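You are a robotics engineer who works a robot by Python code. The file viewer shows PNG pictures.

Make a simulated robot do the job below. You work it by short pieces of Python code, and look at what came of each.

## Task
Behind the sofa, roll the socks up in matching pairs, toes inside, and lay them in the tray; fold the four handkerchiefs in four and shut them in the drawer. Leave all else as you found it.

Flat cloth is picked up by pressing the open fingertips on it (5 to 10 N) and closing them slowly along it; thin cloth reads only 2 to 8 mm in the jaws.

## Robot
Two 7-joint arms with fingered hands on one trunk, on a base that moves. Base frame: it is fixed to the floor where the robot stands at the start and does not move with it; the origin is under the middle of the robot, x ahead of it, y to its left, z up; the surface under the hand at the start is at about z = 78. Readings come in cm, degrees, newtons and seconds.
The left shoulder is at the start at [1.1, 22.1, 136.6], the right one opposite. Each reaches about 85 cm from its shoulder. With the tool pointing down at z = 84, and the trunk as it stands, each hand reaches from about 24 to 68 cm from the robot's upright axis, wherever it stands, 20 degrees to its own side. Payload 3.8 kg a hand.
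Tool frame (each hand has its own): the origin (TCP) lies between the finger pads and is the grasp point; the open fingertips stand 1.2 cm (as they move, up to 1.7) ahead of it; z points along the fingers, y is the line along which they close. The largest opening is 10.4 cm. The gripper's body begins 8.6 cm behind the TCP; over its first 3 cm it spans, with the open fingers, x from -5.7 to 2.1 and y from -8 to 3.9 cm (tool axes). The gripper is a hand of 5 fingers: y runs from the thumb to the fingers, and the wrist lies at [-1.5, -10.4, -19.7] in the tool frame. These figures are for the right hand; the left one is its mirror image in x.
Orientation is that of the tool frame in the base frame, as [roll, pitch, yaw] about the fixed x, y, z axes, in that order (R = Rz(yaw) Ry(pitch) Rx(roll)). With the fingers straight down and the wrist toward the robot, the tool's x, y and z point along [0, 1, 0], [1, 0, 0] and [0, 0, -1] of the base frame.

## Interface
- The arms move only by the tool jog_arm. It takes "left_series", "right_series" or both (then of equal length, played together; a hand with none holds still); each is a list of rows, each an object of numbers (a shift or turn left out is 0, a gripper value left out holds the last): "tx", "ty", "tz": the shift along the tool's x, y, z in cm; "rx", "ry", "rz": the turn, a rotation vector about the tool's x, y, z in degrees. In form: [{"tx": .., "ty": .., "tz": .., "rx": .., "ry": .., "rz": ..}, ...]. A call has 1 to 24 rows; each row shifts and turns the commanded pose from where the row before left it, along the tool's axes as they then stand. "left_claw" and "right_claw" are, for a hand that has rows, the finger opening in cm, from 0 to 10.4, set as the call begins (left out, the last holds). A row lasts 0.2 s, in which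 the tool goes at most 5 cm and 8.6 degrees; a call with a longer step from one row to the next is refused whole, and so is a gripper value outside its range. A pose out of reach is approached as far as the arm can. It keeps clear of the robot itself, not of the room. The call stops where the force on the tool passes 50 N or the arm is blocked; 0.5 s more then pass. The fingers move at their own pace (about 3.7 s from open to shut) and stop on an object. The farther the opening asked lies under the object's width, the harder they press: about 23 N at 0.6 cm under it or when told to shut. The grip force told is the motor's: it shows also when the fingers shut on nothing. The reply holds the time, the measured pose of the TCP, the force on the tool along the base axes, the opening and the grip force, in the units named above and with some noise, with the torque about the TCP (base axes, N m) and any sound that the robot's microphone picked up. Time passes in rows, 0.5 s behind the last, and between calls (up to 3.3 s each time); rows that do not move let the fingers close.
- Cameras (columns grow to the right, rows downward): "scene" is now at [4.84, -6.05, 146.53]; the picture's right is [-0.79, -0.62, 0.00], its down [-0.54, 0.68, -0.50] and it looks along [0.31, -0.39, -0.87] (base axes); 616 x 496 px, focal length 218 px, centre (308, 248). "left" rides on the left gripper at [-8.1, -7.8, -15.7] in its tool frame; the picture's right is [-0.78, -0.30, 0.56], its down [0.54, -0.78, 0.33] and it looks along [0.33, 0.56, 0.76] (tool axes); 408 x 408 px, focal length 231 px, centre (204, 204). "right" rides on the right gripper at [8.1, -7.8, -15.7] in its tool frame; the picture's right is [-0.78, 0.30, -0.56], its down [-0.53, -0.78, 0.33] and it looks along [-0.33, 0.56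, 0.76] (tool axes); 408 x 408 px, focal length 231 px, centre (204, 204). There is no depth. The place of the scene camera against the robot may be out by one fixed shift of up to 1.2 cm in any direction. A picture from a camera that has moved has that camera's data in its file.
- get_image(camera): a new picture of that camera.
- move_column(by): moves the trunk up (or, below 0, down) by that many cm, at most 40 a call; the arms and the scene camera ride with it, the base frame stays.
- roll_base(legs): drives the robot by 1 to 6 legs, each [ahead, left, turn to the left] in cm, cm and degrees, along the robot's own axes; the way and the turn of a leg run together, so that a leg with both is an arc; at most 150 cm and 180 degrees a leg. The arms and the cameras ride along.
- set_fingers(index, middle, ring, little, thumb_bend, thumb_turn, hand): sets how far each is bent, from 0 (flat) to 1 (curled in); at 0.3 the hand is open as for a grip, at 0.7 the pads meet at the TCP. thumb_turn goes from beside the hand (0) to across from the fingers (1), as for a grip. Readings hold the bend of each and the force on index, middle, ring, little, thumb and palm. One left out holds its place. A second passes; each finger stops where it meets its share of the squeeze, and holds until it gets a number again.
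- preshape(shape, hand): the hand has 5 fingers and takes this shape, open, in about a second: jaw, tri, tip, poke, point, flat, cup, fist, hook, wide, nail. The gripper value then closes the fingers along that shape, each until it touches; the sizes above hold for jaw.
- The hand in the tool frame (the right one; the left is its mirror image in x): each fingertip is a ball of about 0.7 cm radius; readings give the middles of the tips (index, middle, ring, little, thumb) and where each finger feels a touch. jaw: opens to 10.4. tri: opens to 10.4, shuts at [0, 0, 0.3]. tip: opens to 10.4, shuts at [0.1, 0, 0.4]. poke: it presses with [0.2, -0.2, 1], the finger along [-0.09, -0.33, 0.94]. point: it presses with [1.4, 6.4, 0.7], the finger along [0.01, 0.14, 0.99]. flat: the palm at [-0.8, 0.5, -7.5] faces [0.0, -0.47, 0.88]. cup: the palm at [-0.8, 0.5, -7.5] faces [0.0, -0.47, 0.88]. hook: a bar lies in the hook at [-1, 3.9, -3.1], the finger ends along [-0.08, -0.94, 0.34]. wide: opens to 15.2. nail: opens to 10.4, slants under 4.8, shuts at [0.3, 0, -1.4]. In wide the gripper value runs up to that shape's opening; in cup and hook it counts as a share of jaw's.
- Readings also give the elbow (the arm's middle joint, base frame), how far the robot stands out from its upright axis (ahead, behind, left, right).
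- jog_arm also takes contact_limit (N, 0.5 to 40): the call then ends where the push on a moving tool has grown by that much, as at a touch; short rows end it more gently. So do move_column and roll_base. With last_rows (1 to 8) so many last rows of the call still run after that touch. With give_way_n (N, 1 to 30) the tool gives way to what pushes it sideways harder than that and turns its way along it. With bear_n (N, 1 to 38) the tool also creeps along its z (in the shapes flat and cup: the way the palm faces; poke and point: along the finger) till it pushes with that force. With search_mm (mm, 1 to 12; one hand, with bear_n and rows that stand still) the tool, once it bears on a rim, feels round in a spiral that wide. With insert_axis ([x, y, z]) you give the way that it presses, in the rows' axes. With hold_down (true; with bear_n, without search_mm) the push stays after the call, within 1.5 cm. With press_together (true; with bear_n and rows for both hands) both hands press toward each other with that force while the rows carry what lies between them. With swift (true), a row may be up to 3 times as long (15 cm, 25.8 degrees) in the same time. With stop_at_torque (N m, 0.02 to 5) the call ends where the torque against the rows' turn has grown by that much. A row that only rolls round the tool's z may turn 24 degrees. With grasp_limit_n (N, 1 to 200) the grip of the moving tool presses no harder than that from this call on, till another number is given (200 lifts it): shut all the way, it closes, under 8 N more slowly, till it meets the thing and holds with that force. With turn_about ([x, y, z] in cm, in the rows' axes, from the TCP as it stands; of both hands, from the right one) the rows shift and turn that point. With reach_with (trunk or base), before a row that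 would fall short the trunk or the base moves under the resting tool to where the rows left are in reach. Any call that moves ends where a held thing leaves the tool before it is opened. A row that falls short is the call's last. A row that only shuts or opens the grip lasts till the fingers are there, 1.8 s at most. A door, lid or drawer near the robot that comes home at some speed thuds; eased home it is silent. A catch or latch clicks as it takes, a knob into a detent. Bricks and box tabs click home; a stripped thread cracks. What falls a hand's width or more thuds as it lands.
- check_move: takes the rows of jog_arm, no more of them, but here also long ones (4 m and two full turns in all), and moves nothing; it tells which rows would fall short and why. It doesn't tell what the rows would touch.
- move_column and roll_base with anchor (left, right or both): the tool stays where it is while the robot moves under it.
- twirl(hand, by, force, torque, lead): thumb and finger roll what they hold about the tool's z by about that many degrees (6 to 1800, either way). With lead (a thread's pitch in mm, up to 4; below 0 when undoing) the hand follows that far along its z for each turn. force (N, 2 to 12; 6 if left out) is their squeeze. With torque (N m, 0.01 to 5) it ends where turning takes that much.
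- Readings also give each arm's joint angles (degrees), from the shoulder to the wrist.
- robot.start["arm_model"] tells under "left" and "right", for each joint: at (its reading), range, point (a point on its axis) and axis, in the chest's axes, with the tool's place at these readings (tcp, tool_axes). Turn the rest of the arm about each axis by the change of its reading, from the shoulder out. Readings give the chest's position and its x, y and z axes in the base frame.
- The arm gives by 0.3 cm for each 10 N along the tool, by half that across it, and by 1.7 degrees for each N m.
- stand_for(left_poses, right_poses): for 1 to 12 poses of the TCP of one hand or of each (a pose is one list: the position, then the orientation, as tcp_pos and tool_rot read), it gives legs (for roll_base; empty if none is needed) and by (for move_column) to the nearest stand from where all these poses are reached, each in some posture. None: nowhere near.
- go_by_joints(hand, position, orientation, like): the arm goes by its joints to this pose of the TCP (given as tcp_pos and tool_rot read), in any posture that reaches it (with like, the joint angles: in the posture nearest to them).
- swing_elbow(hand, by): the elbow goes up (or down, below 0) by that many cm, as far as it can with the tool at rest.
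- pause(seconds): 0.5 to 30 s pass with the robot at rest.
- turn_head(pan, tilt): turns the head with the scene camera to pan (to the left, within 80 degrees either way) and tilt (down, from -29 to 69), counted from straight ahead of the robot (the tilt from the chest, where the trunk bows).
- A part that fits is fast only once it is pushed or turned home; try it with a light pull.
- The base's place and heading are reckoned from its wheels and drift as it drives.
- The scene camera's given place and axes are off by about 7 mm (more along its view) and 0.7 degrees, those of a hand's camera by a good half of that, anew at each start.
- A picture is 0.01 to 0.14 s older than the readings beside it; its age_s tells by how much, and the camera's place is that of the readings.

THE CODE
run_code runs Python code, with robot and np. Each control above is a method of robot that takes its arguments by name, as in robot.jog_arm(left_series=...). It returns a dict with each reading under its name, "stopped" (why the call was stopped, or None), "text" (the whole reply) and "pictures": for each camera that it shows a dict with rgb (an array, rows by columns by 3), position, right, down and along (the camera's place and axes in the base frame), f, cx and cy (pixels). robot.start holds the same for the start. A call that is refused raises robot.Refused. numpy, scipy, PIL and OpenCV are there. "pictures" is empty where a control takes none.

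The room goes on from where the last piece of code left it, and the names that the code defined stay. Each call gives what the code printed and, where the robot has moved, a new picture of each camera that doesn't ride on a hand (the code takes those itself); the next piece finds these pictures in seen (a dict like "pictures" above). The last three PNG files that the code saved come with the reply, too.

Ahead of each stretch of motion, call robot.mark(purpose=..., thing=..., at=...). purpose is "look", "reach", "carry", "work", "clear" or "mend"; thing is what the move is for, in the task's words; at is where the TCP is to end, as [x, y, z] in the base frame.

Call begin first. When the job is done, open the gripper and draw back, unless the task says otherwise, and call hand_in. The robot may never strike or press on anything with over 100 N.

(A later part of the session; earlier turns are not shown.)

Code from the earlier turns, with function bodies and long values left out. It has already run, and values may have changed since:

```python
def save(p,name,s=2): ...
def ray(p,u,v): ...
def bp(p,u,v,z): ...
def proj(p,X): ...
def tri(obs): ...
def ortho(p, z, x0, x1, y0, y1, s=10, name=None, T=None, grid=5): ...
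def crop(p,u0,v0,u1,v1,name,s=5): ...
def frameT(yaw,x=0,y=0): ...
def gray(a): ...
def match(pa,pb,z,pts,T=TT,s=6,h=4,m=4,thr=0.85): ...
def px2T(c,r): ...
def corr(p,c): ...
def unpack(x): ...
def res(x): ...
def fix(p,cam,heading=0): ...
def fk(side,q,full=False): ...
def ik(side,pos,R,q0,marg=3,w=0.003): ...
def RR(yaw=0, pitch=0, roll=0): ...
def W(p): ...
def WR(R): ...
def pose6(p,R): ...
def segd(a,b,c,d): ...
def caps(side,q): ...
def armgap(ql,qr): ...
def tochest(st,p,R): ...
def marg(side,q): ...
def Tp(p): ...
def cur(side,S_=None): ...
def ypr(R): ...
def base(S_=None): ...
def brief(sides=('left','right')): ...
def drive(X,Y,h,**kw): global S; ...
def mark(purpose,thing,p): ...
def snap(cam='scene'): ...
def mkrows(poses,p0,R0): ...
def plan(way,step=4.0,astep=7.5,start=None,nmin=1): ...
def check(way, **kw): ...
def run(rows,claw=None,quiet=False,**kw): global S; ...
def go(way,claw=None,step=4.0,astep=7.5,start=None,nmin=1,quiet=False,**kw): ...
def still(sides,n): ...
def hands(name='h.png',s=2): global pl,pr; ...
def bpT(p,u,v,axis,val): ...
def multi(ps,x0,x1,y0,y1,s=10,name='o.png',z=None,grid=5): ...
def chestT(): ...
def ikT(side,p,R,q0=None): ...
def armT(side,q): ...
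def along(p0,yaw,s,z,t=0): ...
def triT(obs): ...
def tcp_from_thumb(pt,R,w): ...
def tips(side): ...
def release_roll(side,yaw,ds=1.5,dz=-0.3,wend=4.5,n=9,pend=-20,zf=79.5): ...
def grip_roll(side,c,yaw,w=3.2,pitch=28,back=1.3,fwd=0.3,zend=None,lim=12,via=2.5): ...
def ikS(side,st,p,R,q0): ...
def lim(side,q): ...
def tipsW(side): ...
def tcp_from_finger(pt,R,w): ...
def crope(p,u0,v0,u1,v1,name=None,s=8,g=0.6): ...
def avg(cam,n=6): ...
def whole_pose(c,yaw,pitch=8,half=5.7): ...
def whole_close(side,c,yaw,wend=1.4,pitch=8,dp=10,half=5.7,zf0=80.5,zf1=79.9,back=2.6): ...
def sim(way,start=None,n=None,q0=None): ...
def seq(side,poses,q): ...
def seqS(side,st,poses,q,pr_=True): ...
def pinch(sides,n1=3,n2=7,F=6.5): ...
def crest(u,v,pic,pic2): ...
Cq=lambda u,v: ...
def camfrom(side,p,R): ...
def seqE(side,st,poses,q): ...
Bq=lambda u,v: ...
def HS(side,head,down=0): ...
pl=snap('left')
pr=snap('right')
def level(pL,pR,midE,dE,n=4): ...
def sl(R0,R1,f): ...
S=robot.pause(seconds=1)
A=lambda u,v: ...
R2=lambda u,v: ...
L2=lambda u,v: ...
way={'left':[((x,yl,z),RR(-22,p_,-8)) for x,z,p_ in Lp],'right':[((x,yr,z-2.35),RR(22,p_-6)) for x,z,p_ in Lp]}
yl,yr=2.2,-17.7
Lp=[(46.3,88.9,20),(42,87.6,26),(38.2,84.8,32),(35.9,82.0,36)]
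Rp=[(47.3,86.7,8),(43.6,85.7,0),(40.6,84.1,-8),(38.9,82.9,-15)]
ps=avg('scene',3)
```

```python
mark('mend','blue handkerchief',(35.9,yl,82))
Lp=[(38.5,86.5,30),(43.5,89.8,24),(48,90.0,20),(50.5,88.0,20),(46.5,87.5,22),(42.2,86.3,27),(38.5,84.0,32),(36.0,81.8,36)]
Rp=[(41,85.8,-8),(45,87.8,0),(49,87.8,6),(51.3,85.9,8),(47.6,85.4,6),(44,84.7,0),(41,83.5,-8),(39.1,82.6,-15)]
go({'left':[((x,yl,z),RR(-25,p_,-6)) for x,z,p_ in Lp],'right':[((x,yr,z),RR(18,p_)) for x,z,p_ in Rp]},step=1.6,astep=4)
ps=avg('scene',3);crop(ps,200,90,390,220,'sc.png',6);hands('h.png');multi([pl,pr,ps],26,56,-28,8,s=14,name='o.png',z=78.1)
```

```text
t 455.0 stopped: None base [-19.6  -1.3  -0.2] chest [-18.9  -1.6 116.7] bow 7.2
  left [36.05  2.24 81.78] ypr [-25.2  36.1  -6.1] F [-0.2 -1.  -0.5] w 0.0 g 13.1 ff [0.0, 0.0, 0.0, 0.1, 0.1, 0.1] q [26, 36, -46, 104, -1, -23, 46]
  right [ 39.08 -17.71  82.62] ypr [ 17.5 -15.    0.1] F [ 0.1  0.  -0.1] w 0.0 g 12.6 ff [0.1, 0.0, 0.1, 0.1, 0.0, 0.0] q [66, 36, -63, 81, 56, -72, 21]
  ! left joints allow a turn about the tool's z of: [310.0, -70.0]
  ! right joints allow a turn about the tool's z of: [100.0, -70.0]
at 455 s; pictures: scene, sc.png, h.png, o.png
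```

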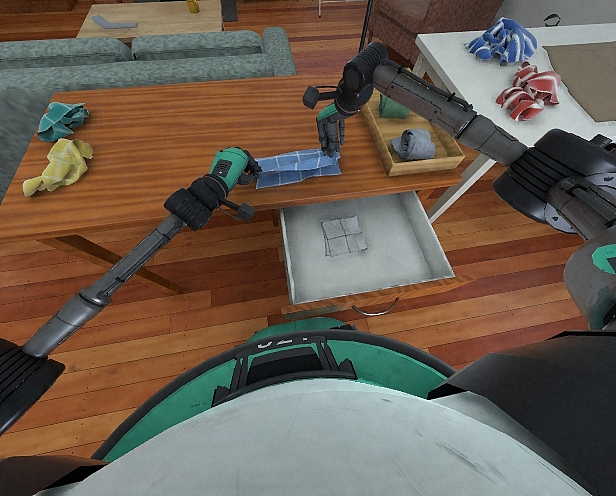

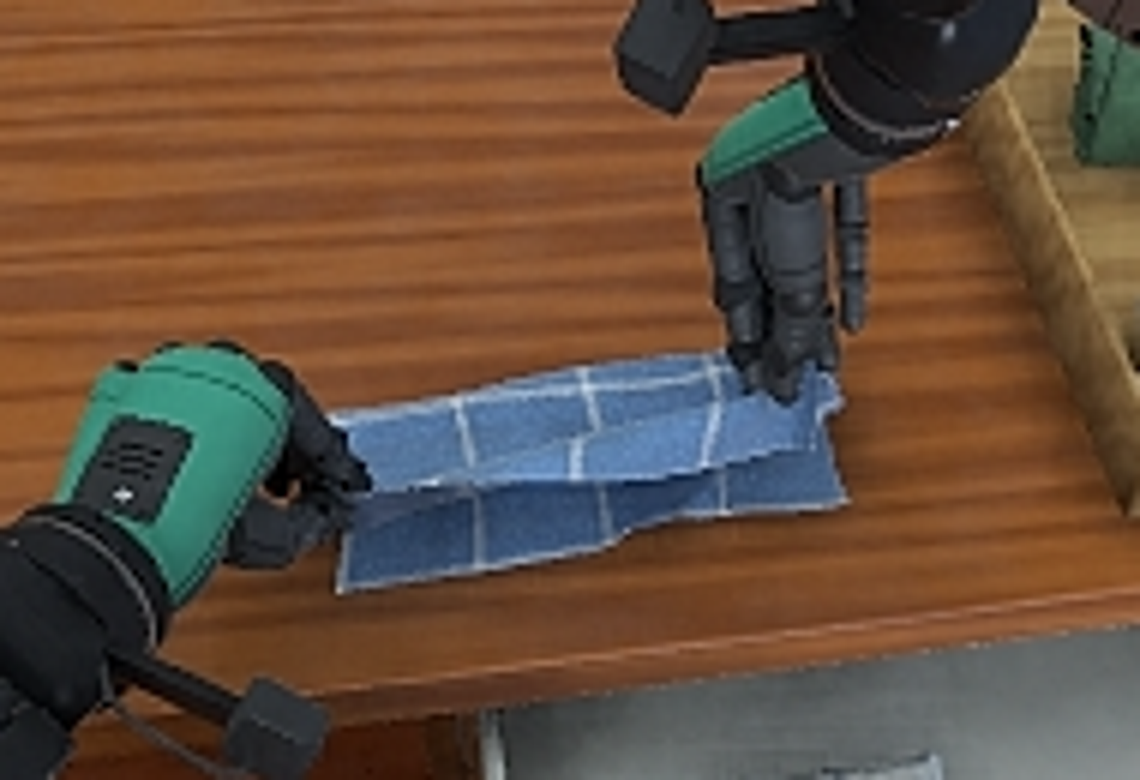

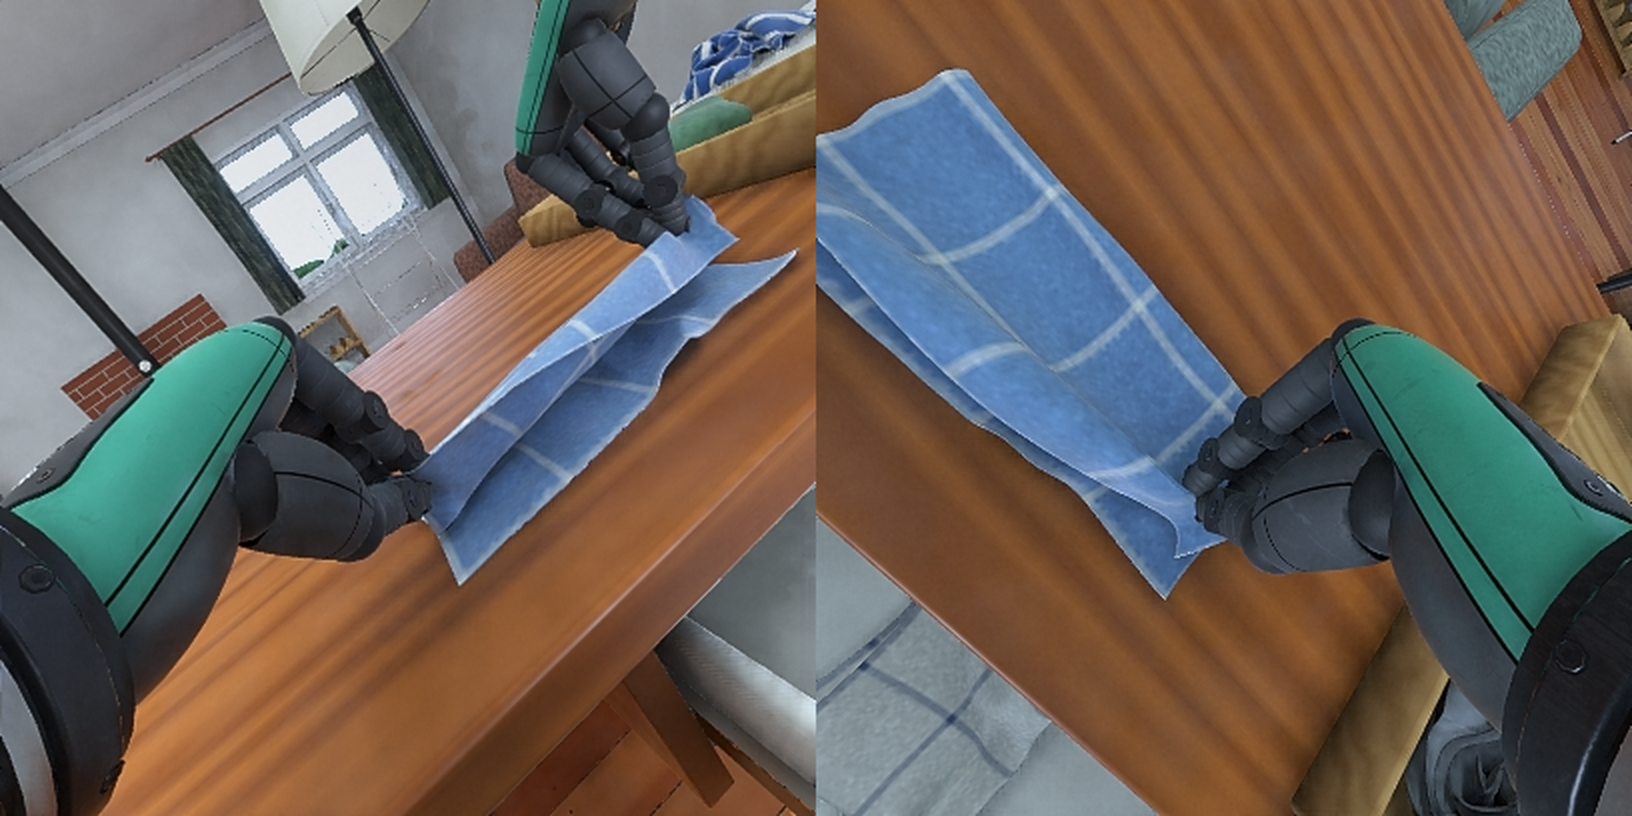

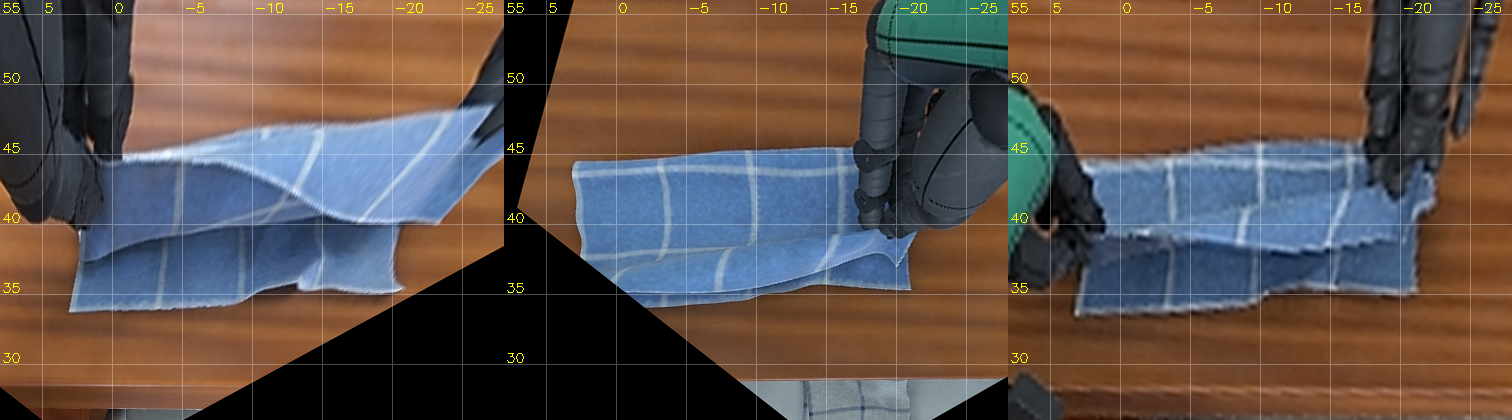

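```python
Lp=[(39.5,86.3,30),(44,89.3,24),(48.5,88.6,20),(49,87.5,20),(46.3,87.3,22),(42,85.5,27),(38.6,82.6,33),(36.5,80.7,37)]
Rp=[(42.3,85.6,-8),(46,87.3,0),(50,86.4,5),(50.5,85.3,5),(48.2,85.3,0),(44.8,84.1,-12),(42,82.5,-24),(40.3,81.3,-32)]
go({'left':[((x,yl,z),RR(-25,p_,-6)) for x,z,p_ in Lp],'right':[((x,yr,z),RR(14,p_)) for x,z,p_ in Rp]},step=1.6,astep=5)
ps=avg('scene',3);crop(ps,200,90,390,220,'sc.png',6);hands('h.png');multi([pl,pr,ps],26,56,-28,8,s=14,name='o.png',z=78.1)
```

```text
t 459.4 stopped: None base [-19.6  -1.3  -0.2] chest [-18.9  -1.6 116.7] bow 7.2
  left [36.52  2.11 80.76] ypr [-24.7  37.1  -6.3] F [-0.2 -1.  -0.4] w 0.0 g 13.1 ff [0.1, 0.1, 0.0, 0.0, 0.0, 0.1] q [24, 33, -44, 101, -2, -20, 44]
  right [ 40.35 -17.75  81.3 ] ypr [ 14.1 -32.2   0.2] F [-0.2  0.2  0.1] w 0.0 g 13.1 ff [0.0, 0.0, 0.1, 0.1, 0.0, 0.0] q [74, 19, -64, 49, 61, -84, 12]
  ! left joints allow a turn about the tool's z of: [300.0, -60.0]
  ! right joints allow a turn about the tool's z of: [60.0, -30.0]
at 460 s; pictures: scene, sc.png, h.png, o.png
```

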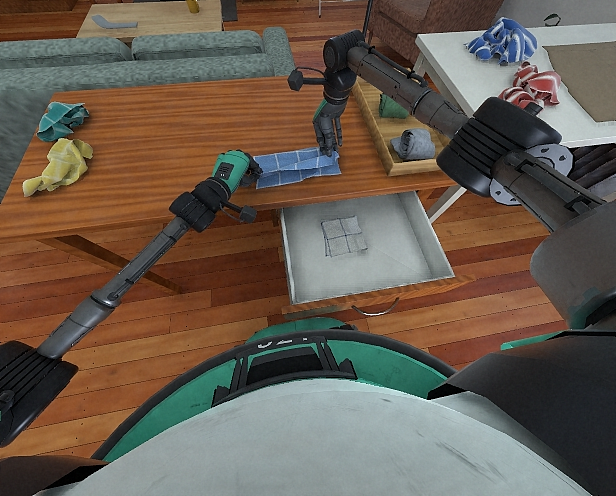

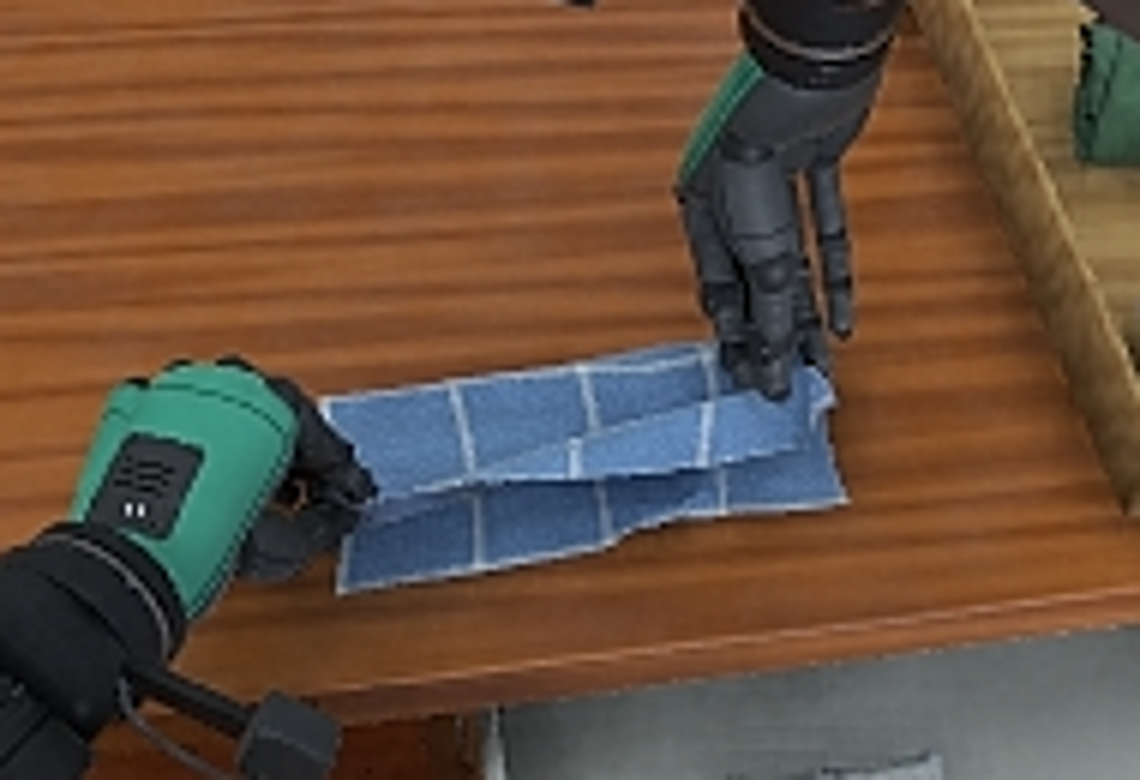

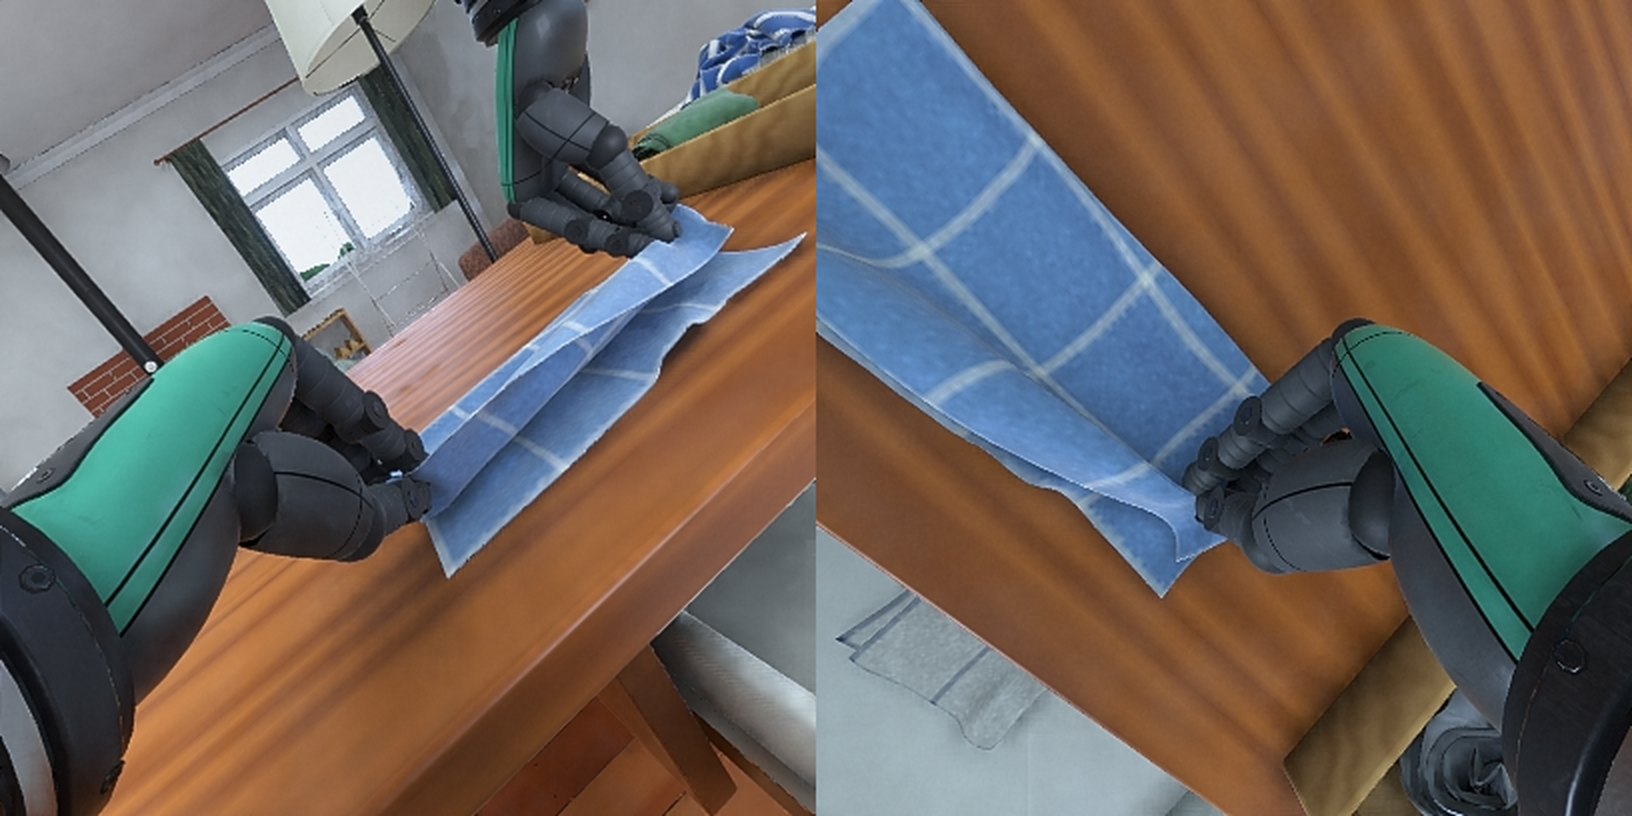

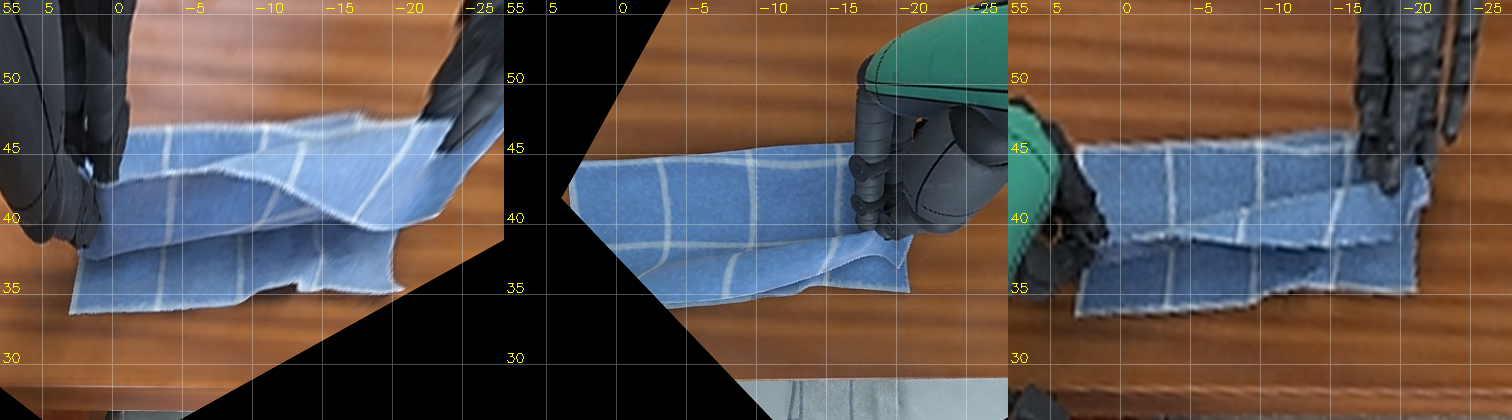

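```python
go({'left':[((36.5,yl,79.8),RR(-25,38,-6))],'right':[((41.8,yr,80.6),RR(14,-24))]},step=0.6,astep=3)
hands('h0.png');multi([pl,pr],26,56,-28,8,s=14,name='o0.png',z=78.1)
mark('clear','blue handkerchief',(33,4,85))
go({'left':[((35.8,yl+0.3,80.2),RR(-25,34,-6)),((34,yl+1.2,80.9),RR(-25,30,-6))],'right':[((41.4,yr,81.0),RR(14,-18)),((41,yr,82),RR(14,-12))]},claw={'left':2.2,'right':2.8},nmin=8,quiet=True)
go({'left':[((32,5,86),RR(-25,15))],'right':[((40,-16,86),RR(35,-2))]},step=2.5,astep=6)
ps=avg('scene',3);hands('h.png');multi([pl,pr,ps],26,56,-28,8,s=14,name='o.png',z=78.3)
```

```text
t 460.8 stopped: None base [-19.6  -1.3  -0.2] chest [-18.9  -1.6 116.6] bow 7.2
  left [36.49  2.15 79.72] ypr [-24.9  37.9  -6. ] F [ 0.4 -2.2 -0.1] w 0.0 g 12.8 ff [0.1, 0.0, 0.0, 0.0, 0.0, 0.1] q [22, 32, -42, 100, -4, -18, 44]
  right [ 41.79 -17.61  80.5 ] ypr [ 14.  -23.9  -0.2] F [-0.5  1.1  0.1] w 0.0 g 12.6 ff [0.0, 0.0, 0.1, 0.0, 0.1, 0.1] q [70, 23, -63, 57, 58, -76, 15]
  ! left joints allow a turn about the tool's z of: [300.0, -50.0]
  ! right joints allow a turn about the tool's z of: [70.0, -40.0]
t 464.0 stopped: None base [-19.6  -1.3  -0.2] chest [-18.9  -1.6 116.7] bow 7.2
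  left [32.01  5.02 86.  ] ypr [-25.1  14.7   0.3] F [-0.2 -0.2 -0.4] w 2.36 g 0.0 ff [0.0, 0.0, 0.0, 0.0, 0.0, 0.0] q [41, 43, -52, 118, 23, -58, 38]
  right [ 39.98 -16.04  85.96] ypr [34.9 -2.  -0.2] F [ 0.6 -0.3 -0.2] w 2.7 g 0.1 ff [0.0, 0.1, 0.0, 0.0, 0.0, 0.0] q [64, 42, -60, 88, 63, -60, 4]
  ! left joints allow a turn about the tool's z of: [210.0, -100.0]
  ! right joints allow a turn about the tool's z of: [150.0, -80.0]
at 464 s; pictures: scene, o0.png, h.png, o.png
```

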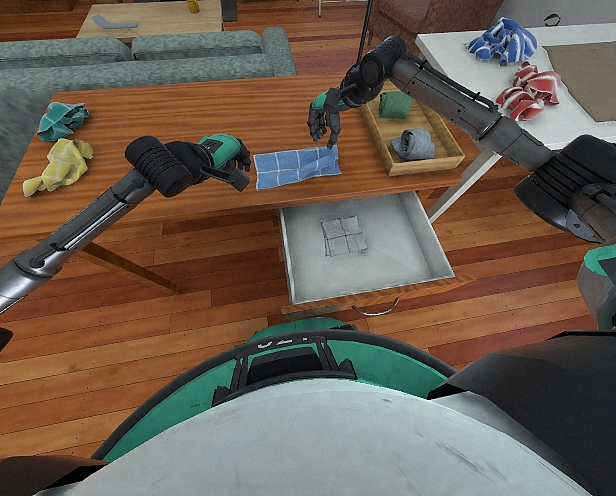

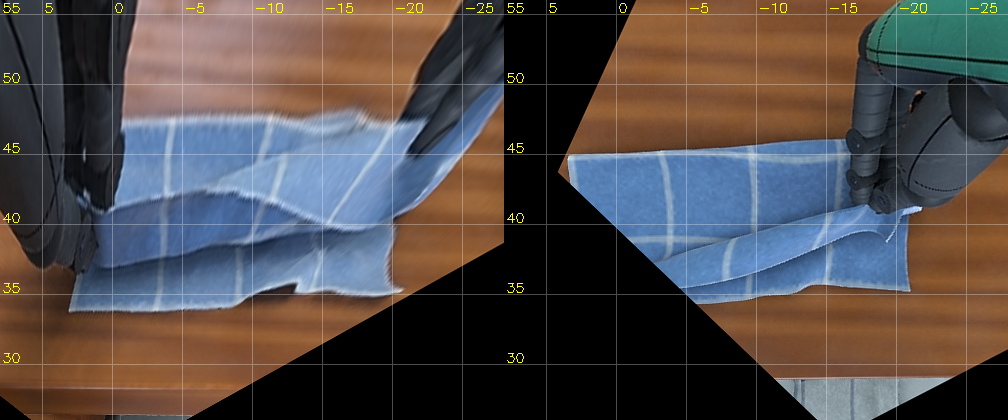

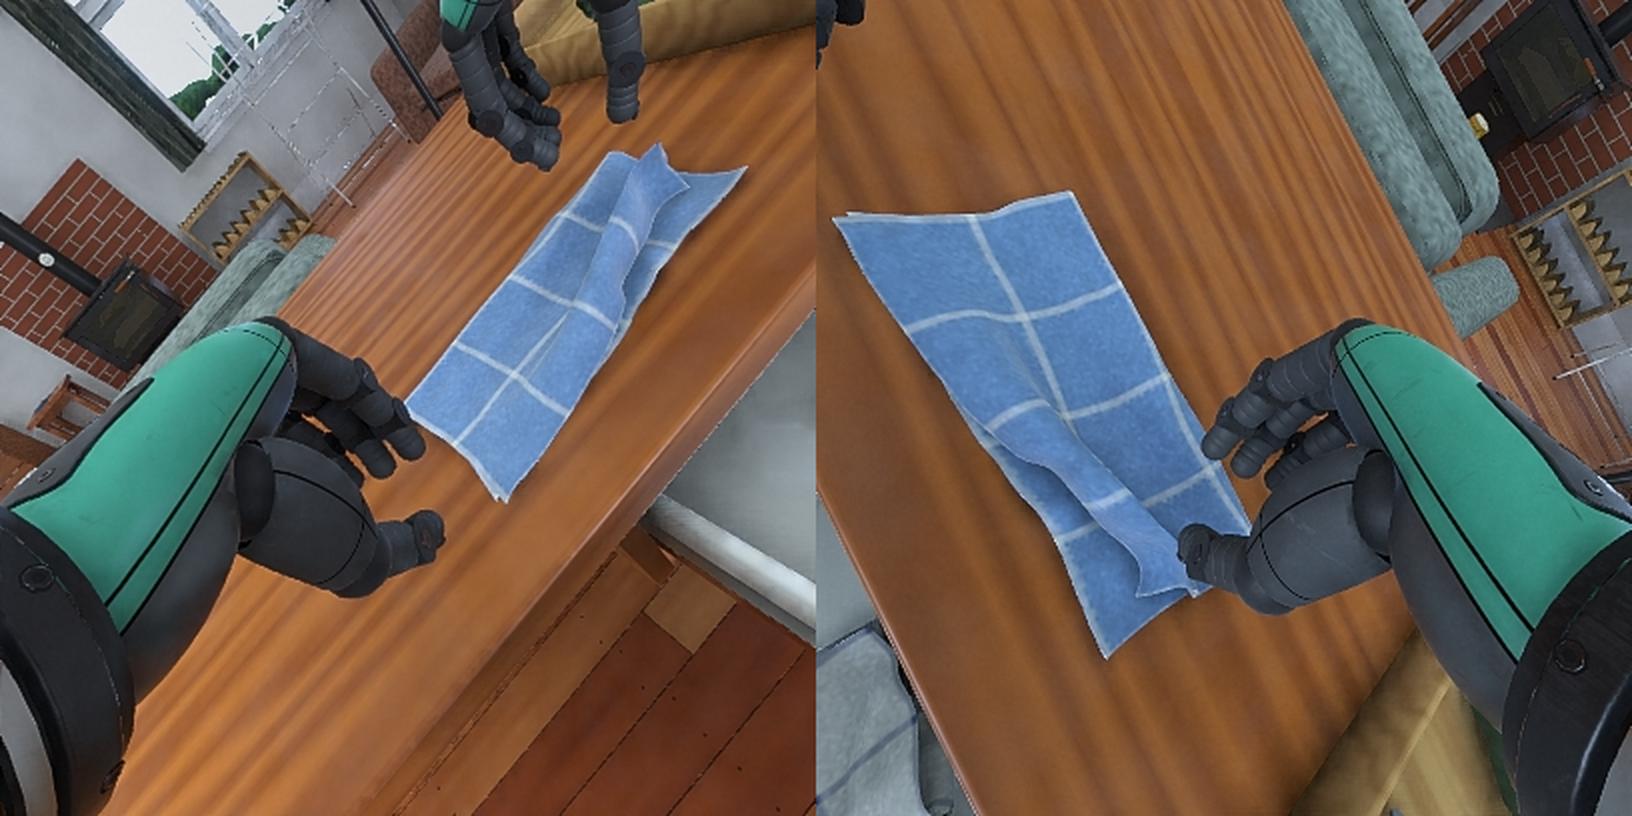

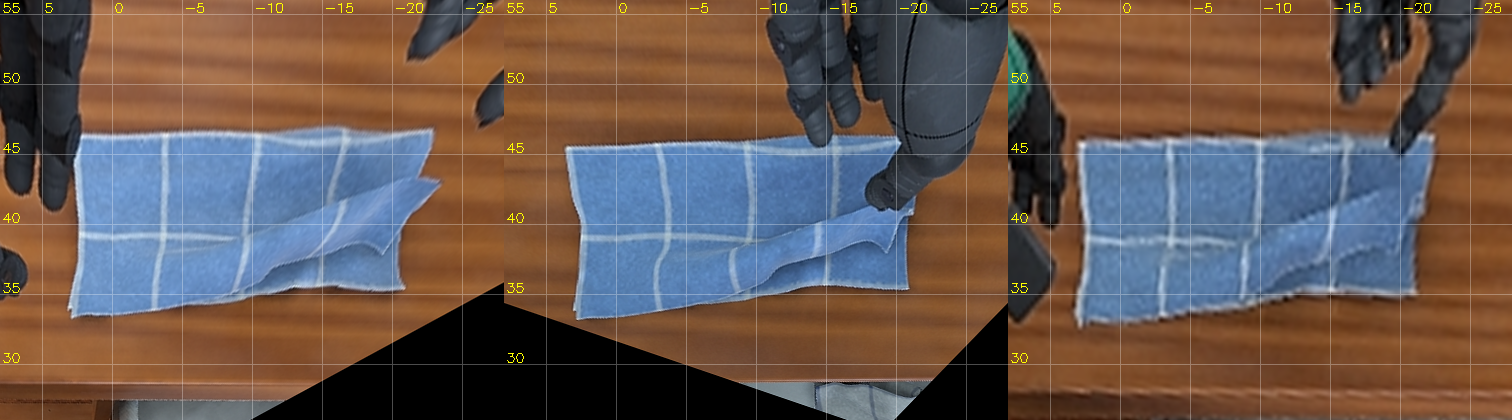

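```python
R2=lambda u,v:(pr,(u-816)/2,v/2);L2=lambda u,v:(pl,u/2,v/2)
for nm,o in [('crest end',[L2(659,143),R2(1194,597)]),('flap corner',[L2(690,187),R2(1138,598)]),('flap 3/4',[L2(637,247),R2(1087,507)]),('flap mid',[L2(615,328),R2(988,430)]),('lower corner',[L2(747,166),R2(1106,659)]),('fold R',[L2(610,152),R2(1252,537)]),('fold mid',[L2(510,275),R2(1170,377)])]:
    print(nm,triT(o))
crop(pl,240,60,390,190,'a.png',7);crop(pr,60,170,230,340,'b.png',6)
```

```text
crest end (array([ 39.65, -20.24,  80.88]), np.float64(1.4))
flap corner (array([ 38.03, -19.47,  78.15]), np.float64(0.4))
flap 3/4 (array([ 37.62, -14.11,  78.72]), np.float64(0.3))
flap mid (array([35.18, -8.72, 78.38]), np.float64(0.4))
lower corner (array([ 35.37, -20.82,  78.38]), np.float64(0.2))
fold R (array([ 43.94, -19.97,  80.64]), np.float64(3.1))
fold mid (array([44.91, -9.73, 79.52]), np.float64(0.7))
at 464 s; pictures: a.png, b.png
```

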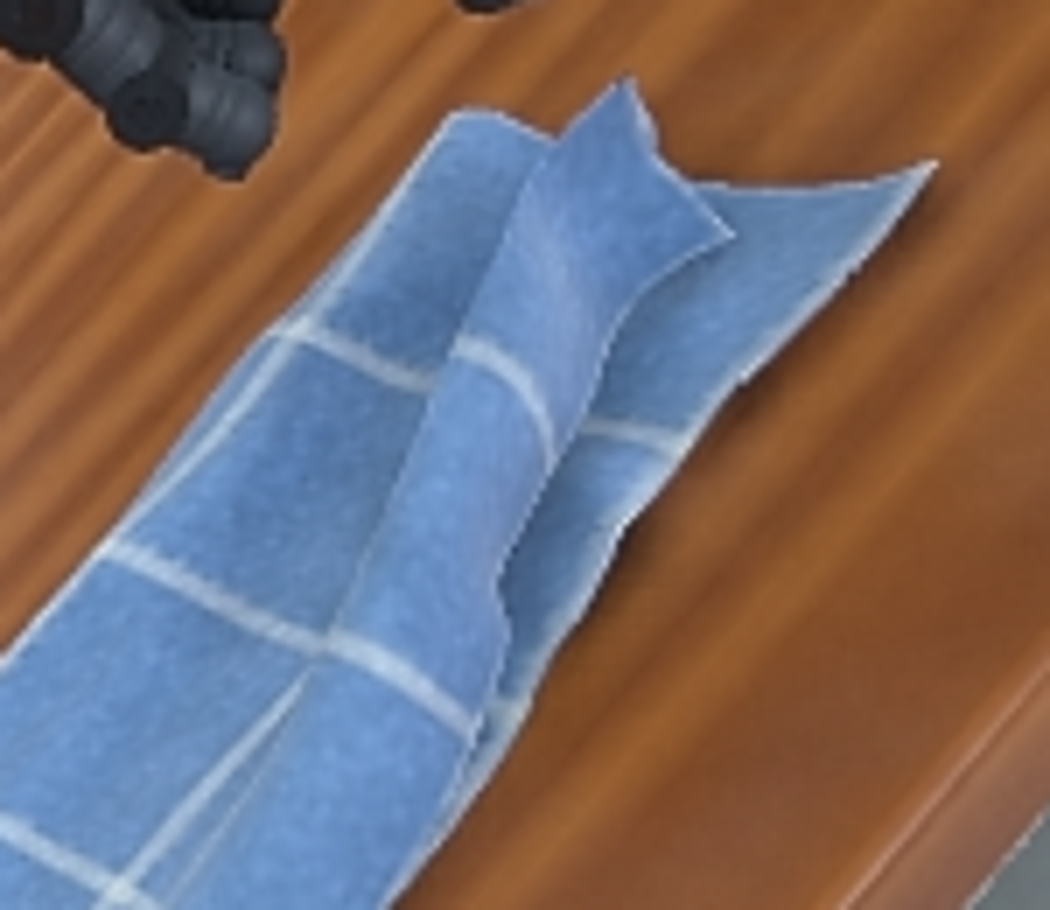

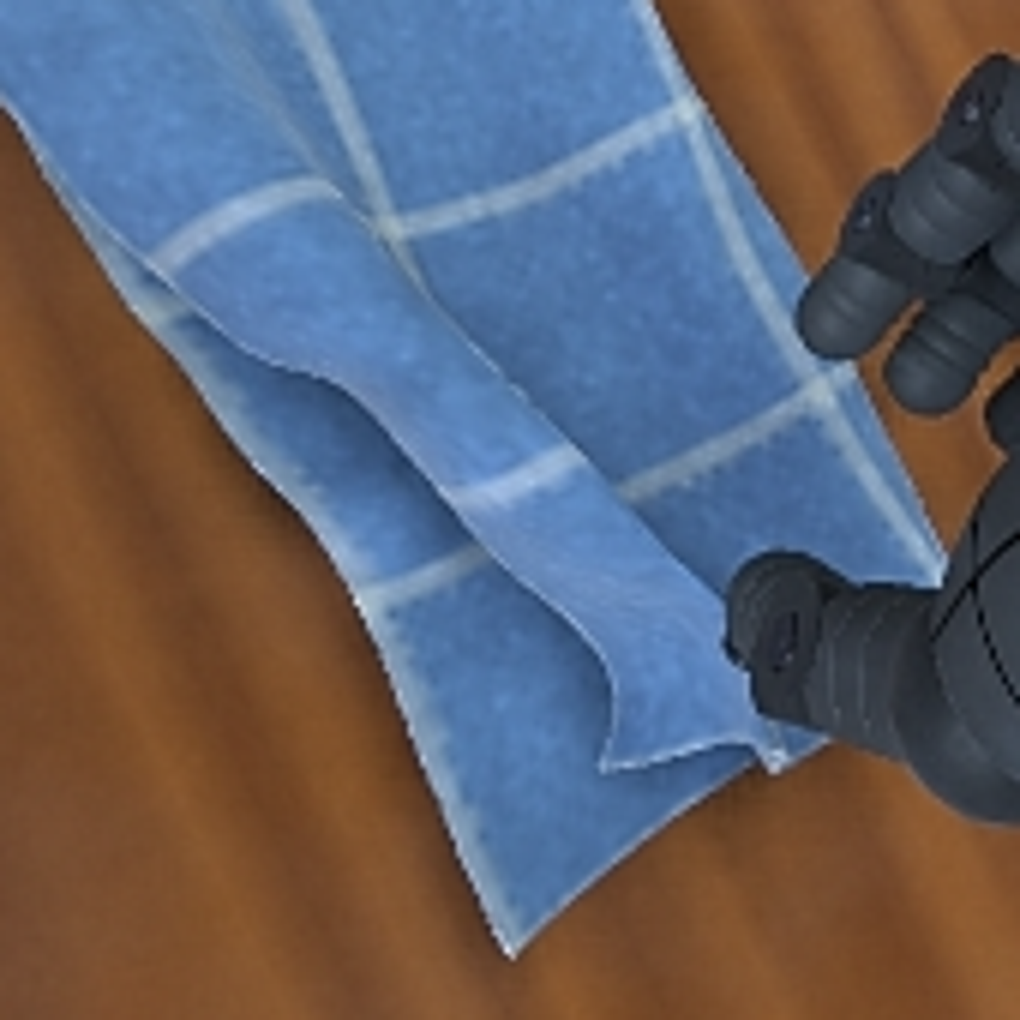

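```python
mark('reach','blue handkerchief',(40.3,-9.4,79.1))
go({'left':[((31,10,87),RR(-22,8)),((31,14,88),RR(-20,4))],'right':[((40.2,-12,85),RR(70,2)),((40.3,-9.4,82.5),RR(89,3.5))]},claw={'right':3.4},quiet=True,grasp_limit_n=20)
pr=avg('right',2);multi([pr],28,52,-24,6,s=20,name='o.png',z=78.3);print(tips('right').round(2))
```

```text
[[ 39.76  -6.89  82.24]
 [ 41.43  -6.91  82.35]
 [ 43.13  -6.83  82.59]
 [ 44.55  -6.7   83.86]
 [ 40.37 -11.83  81.99]]
at 466 s; pictures: scene, o.png
```

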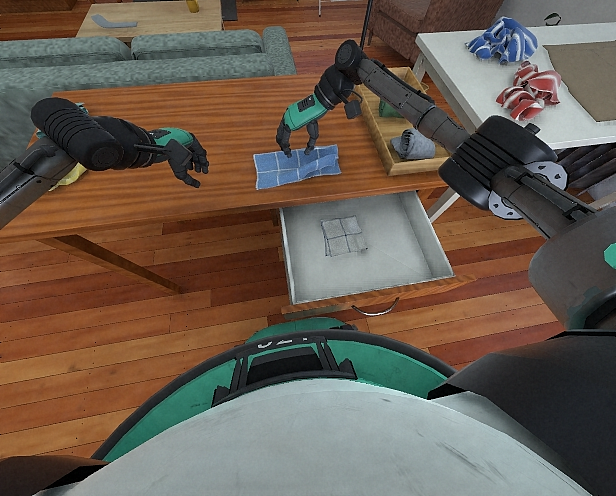

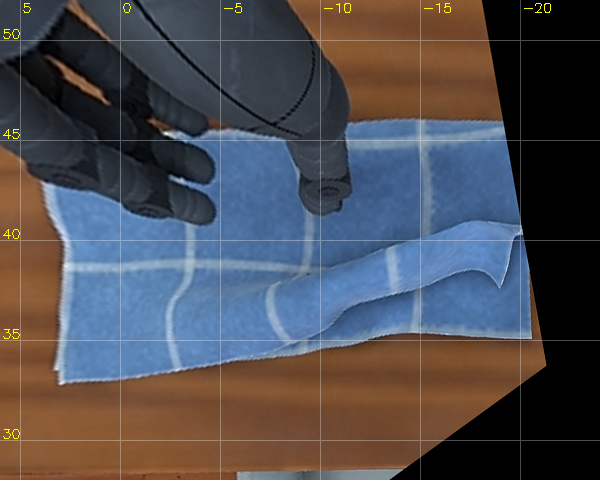

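```python
go({'right':[((40.3,-9.35,79.7),RR(89,1.7))]},step=1.5,quiet=True);print(tips('right').round(2))
pinch(['right'],n1=4,n2=9,F=8)
print(S['right_fingertips'])
hands('h.png');ps=avg('scene',2);multi([pl,pr,ps],28,52,-24,6,s=17,name='o.png',z=78.3)
```

```text
[[ 39.77  -6.92  79.26]
 [ 41.44  -6.95  79.37]
 [ 43.14  -6.87  79.6 ]
 [ 44.56  -6.71  80.87]
 [ 40.35 -11.87  79.19]]
contact z [np.float64(79.1)]
t 471.6 stopped: None base [-19.6  -1.3  -0.2] chest [-19.   -1.5 116.6] bow 7.2
  right [40.35 -9.26 78.92] ypr [89.   2.  -0.2] F [-0.9 -0.5  8. ] w 0.0 g 19.8 ff [0.1, 0.0, 0.0, 0.1, 0.0, 0.0] q [67, 18, -58, 46, 93, -71, -76]
  ! right joints allow a turn about the tool's z of: [180.0, -10.0]
[[0.71, -0.13, 0.26], [-1.03, 0.37, 0.3], [-2.79, -0.01, 0.04], [-4.25, 0.14, -1.26], [-0.19, -0.08, 0.03]]
at 472 s; pictures: scene, h.png, o.png
```

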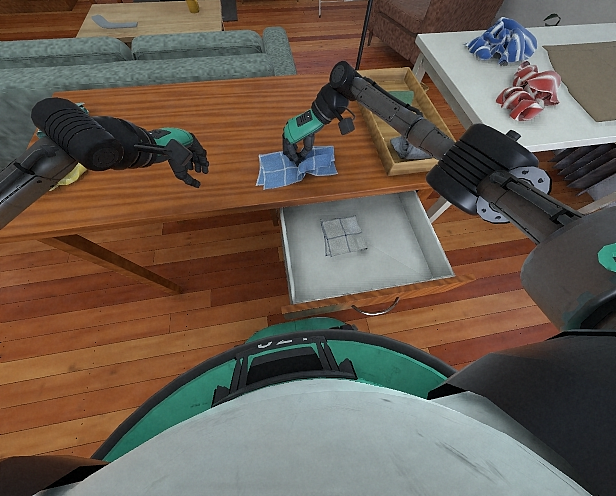

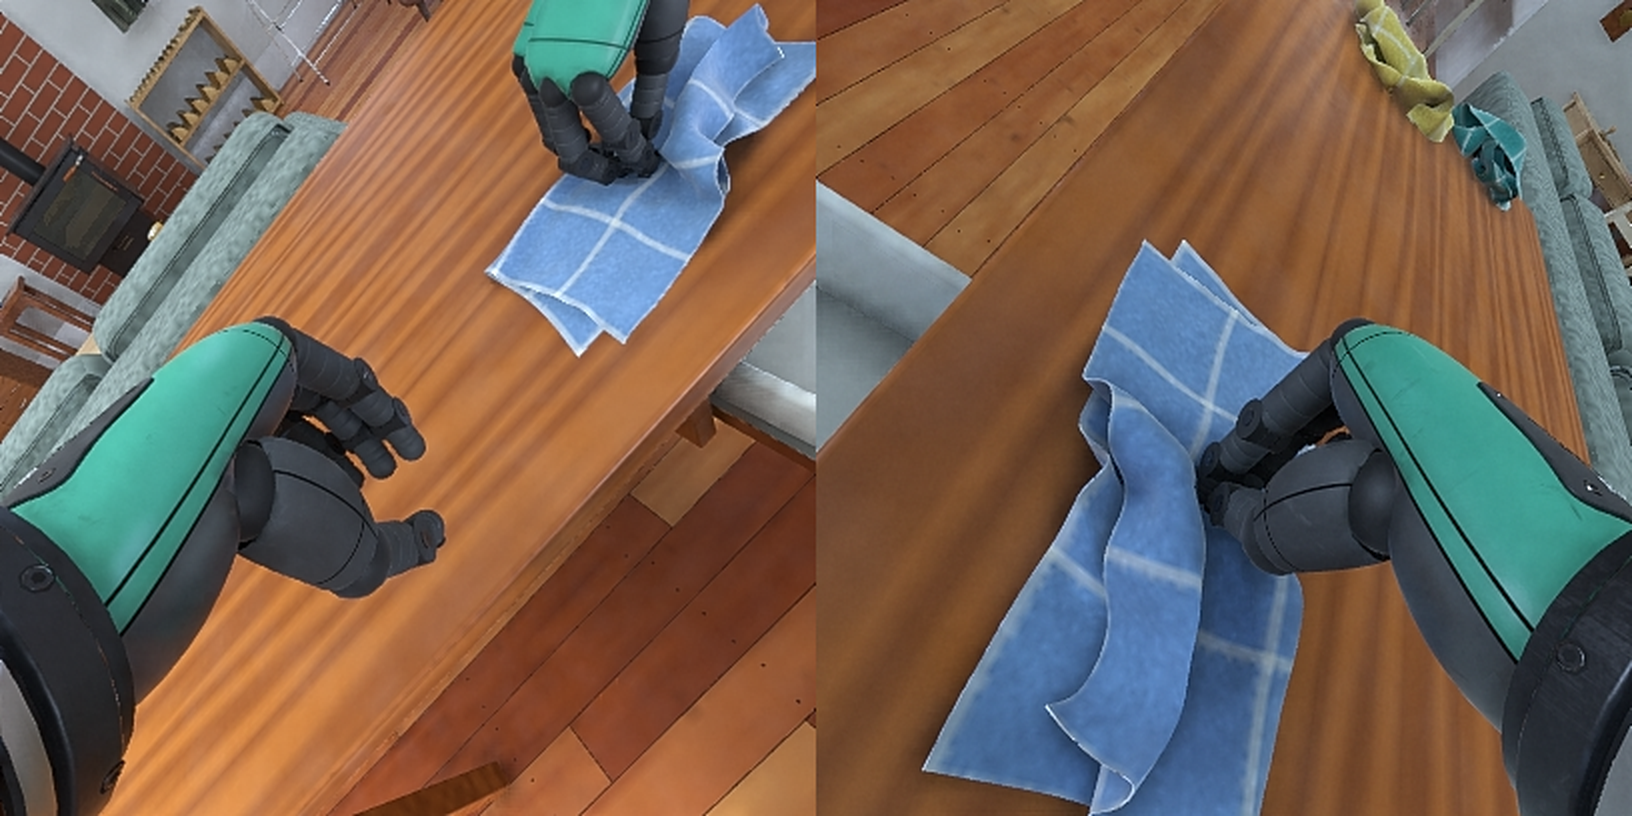

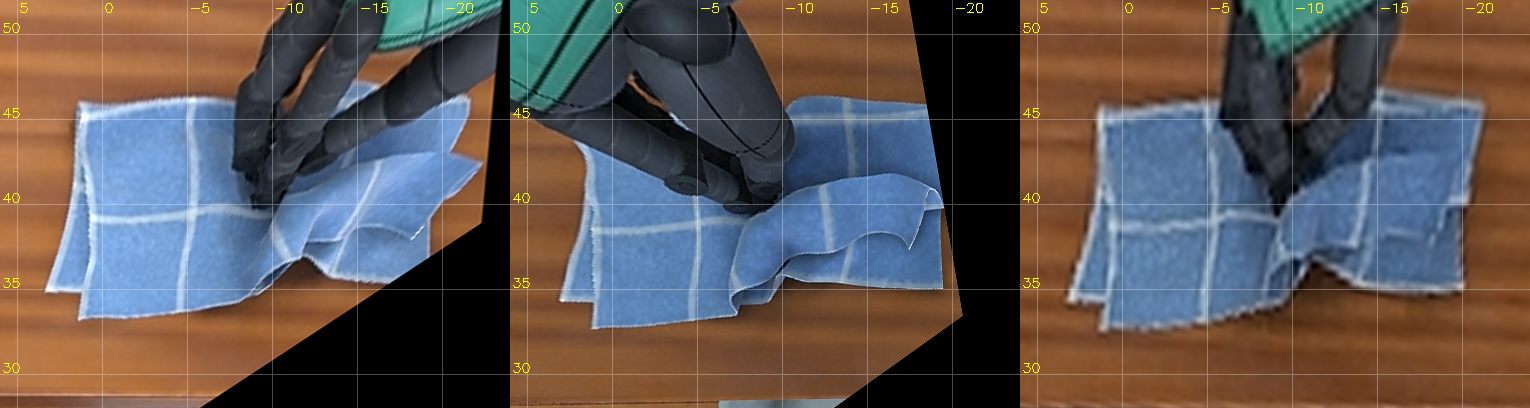

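```python
mark('work','blue handkerchief',(39,-10,92.5))
go({'right':[((40.3,-9.35,82.3),RR(89,1))]},step=1.0,grasp_limit_n=14)
print(S['right_fingertips'])
hands('h.png');ps=avg('scene',2);crop(ps,230,110,370,210,'sc.png',7)
```

```text
t 472.9 stopped: None base [-19.6  -1.3  -0.2] chest [-18.9  -1.6 116.6] bow 7.2
  right [40.23 -9.38 81.87] ypr [89.   0.8 -0.1] F [ 0.3 -0.1  0. ] w 0.0 g 14.1 ff [0.0, 0.0, 0.1, 0.0, 0.0, 0.0] q [69, 20, -58, 52, 92, -74, -70]
  ! right joints allow a turn about the tool's z of: [180.0, -20.0]
[[0.71, -0.13, 0.26], [-0.97, 0.44, 0.39], [-2.79, -0.01, 0.04], [-4.25, 0.14, -1.26], [-0.14, 0.06, 0.01]]
at 473 s; pictures: scene, h.png, sc.png
```

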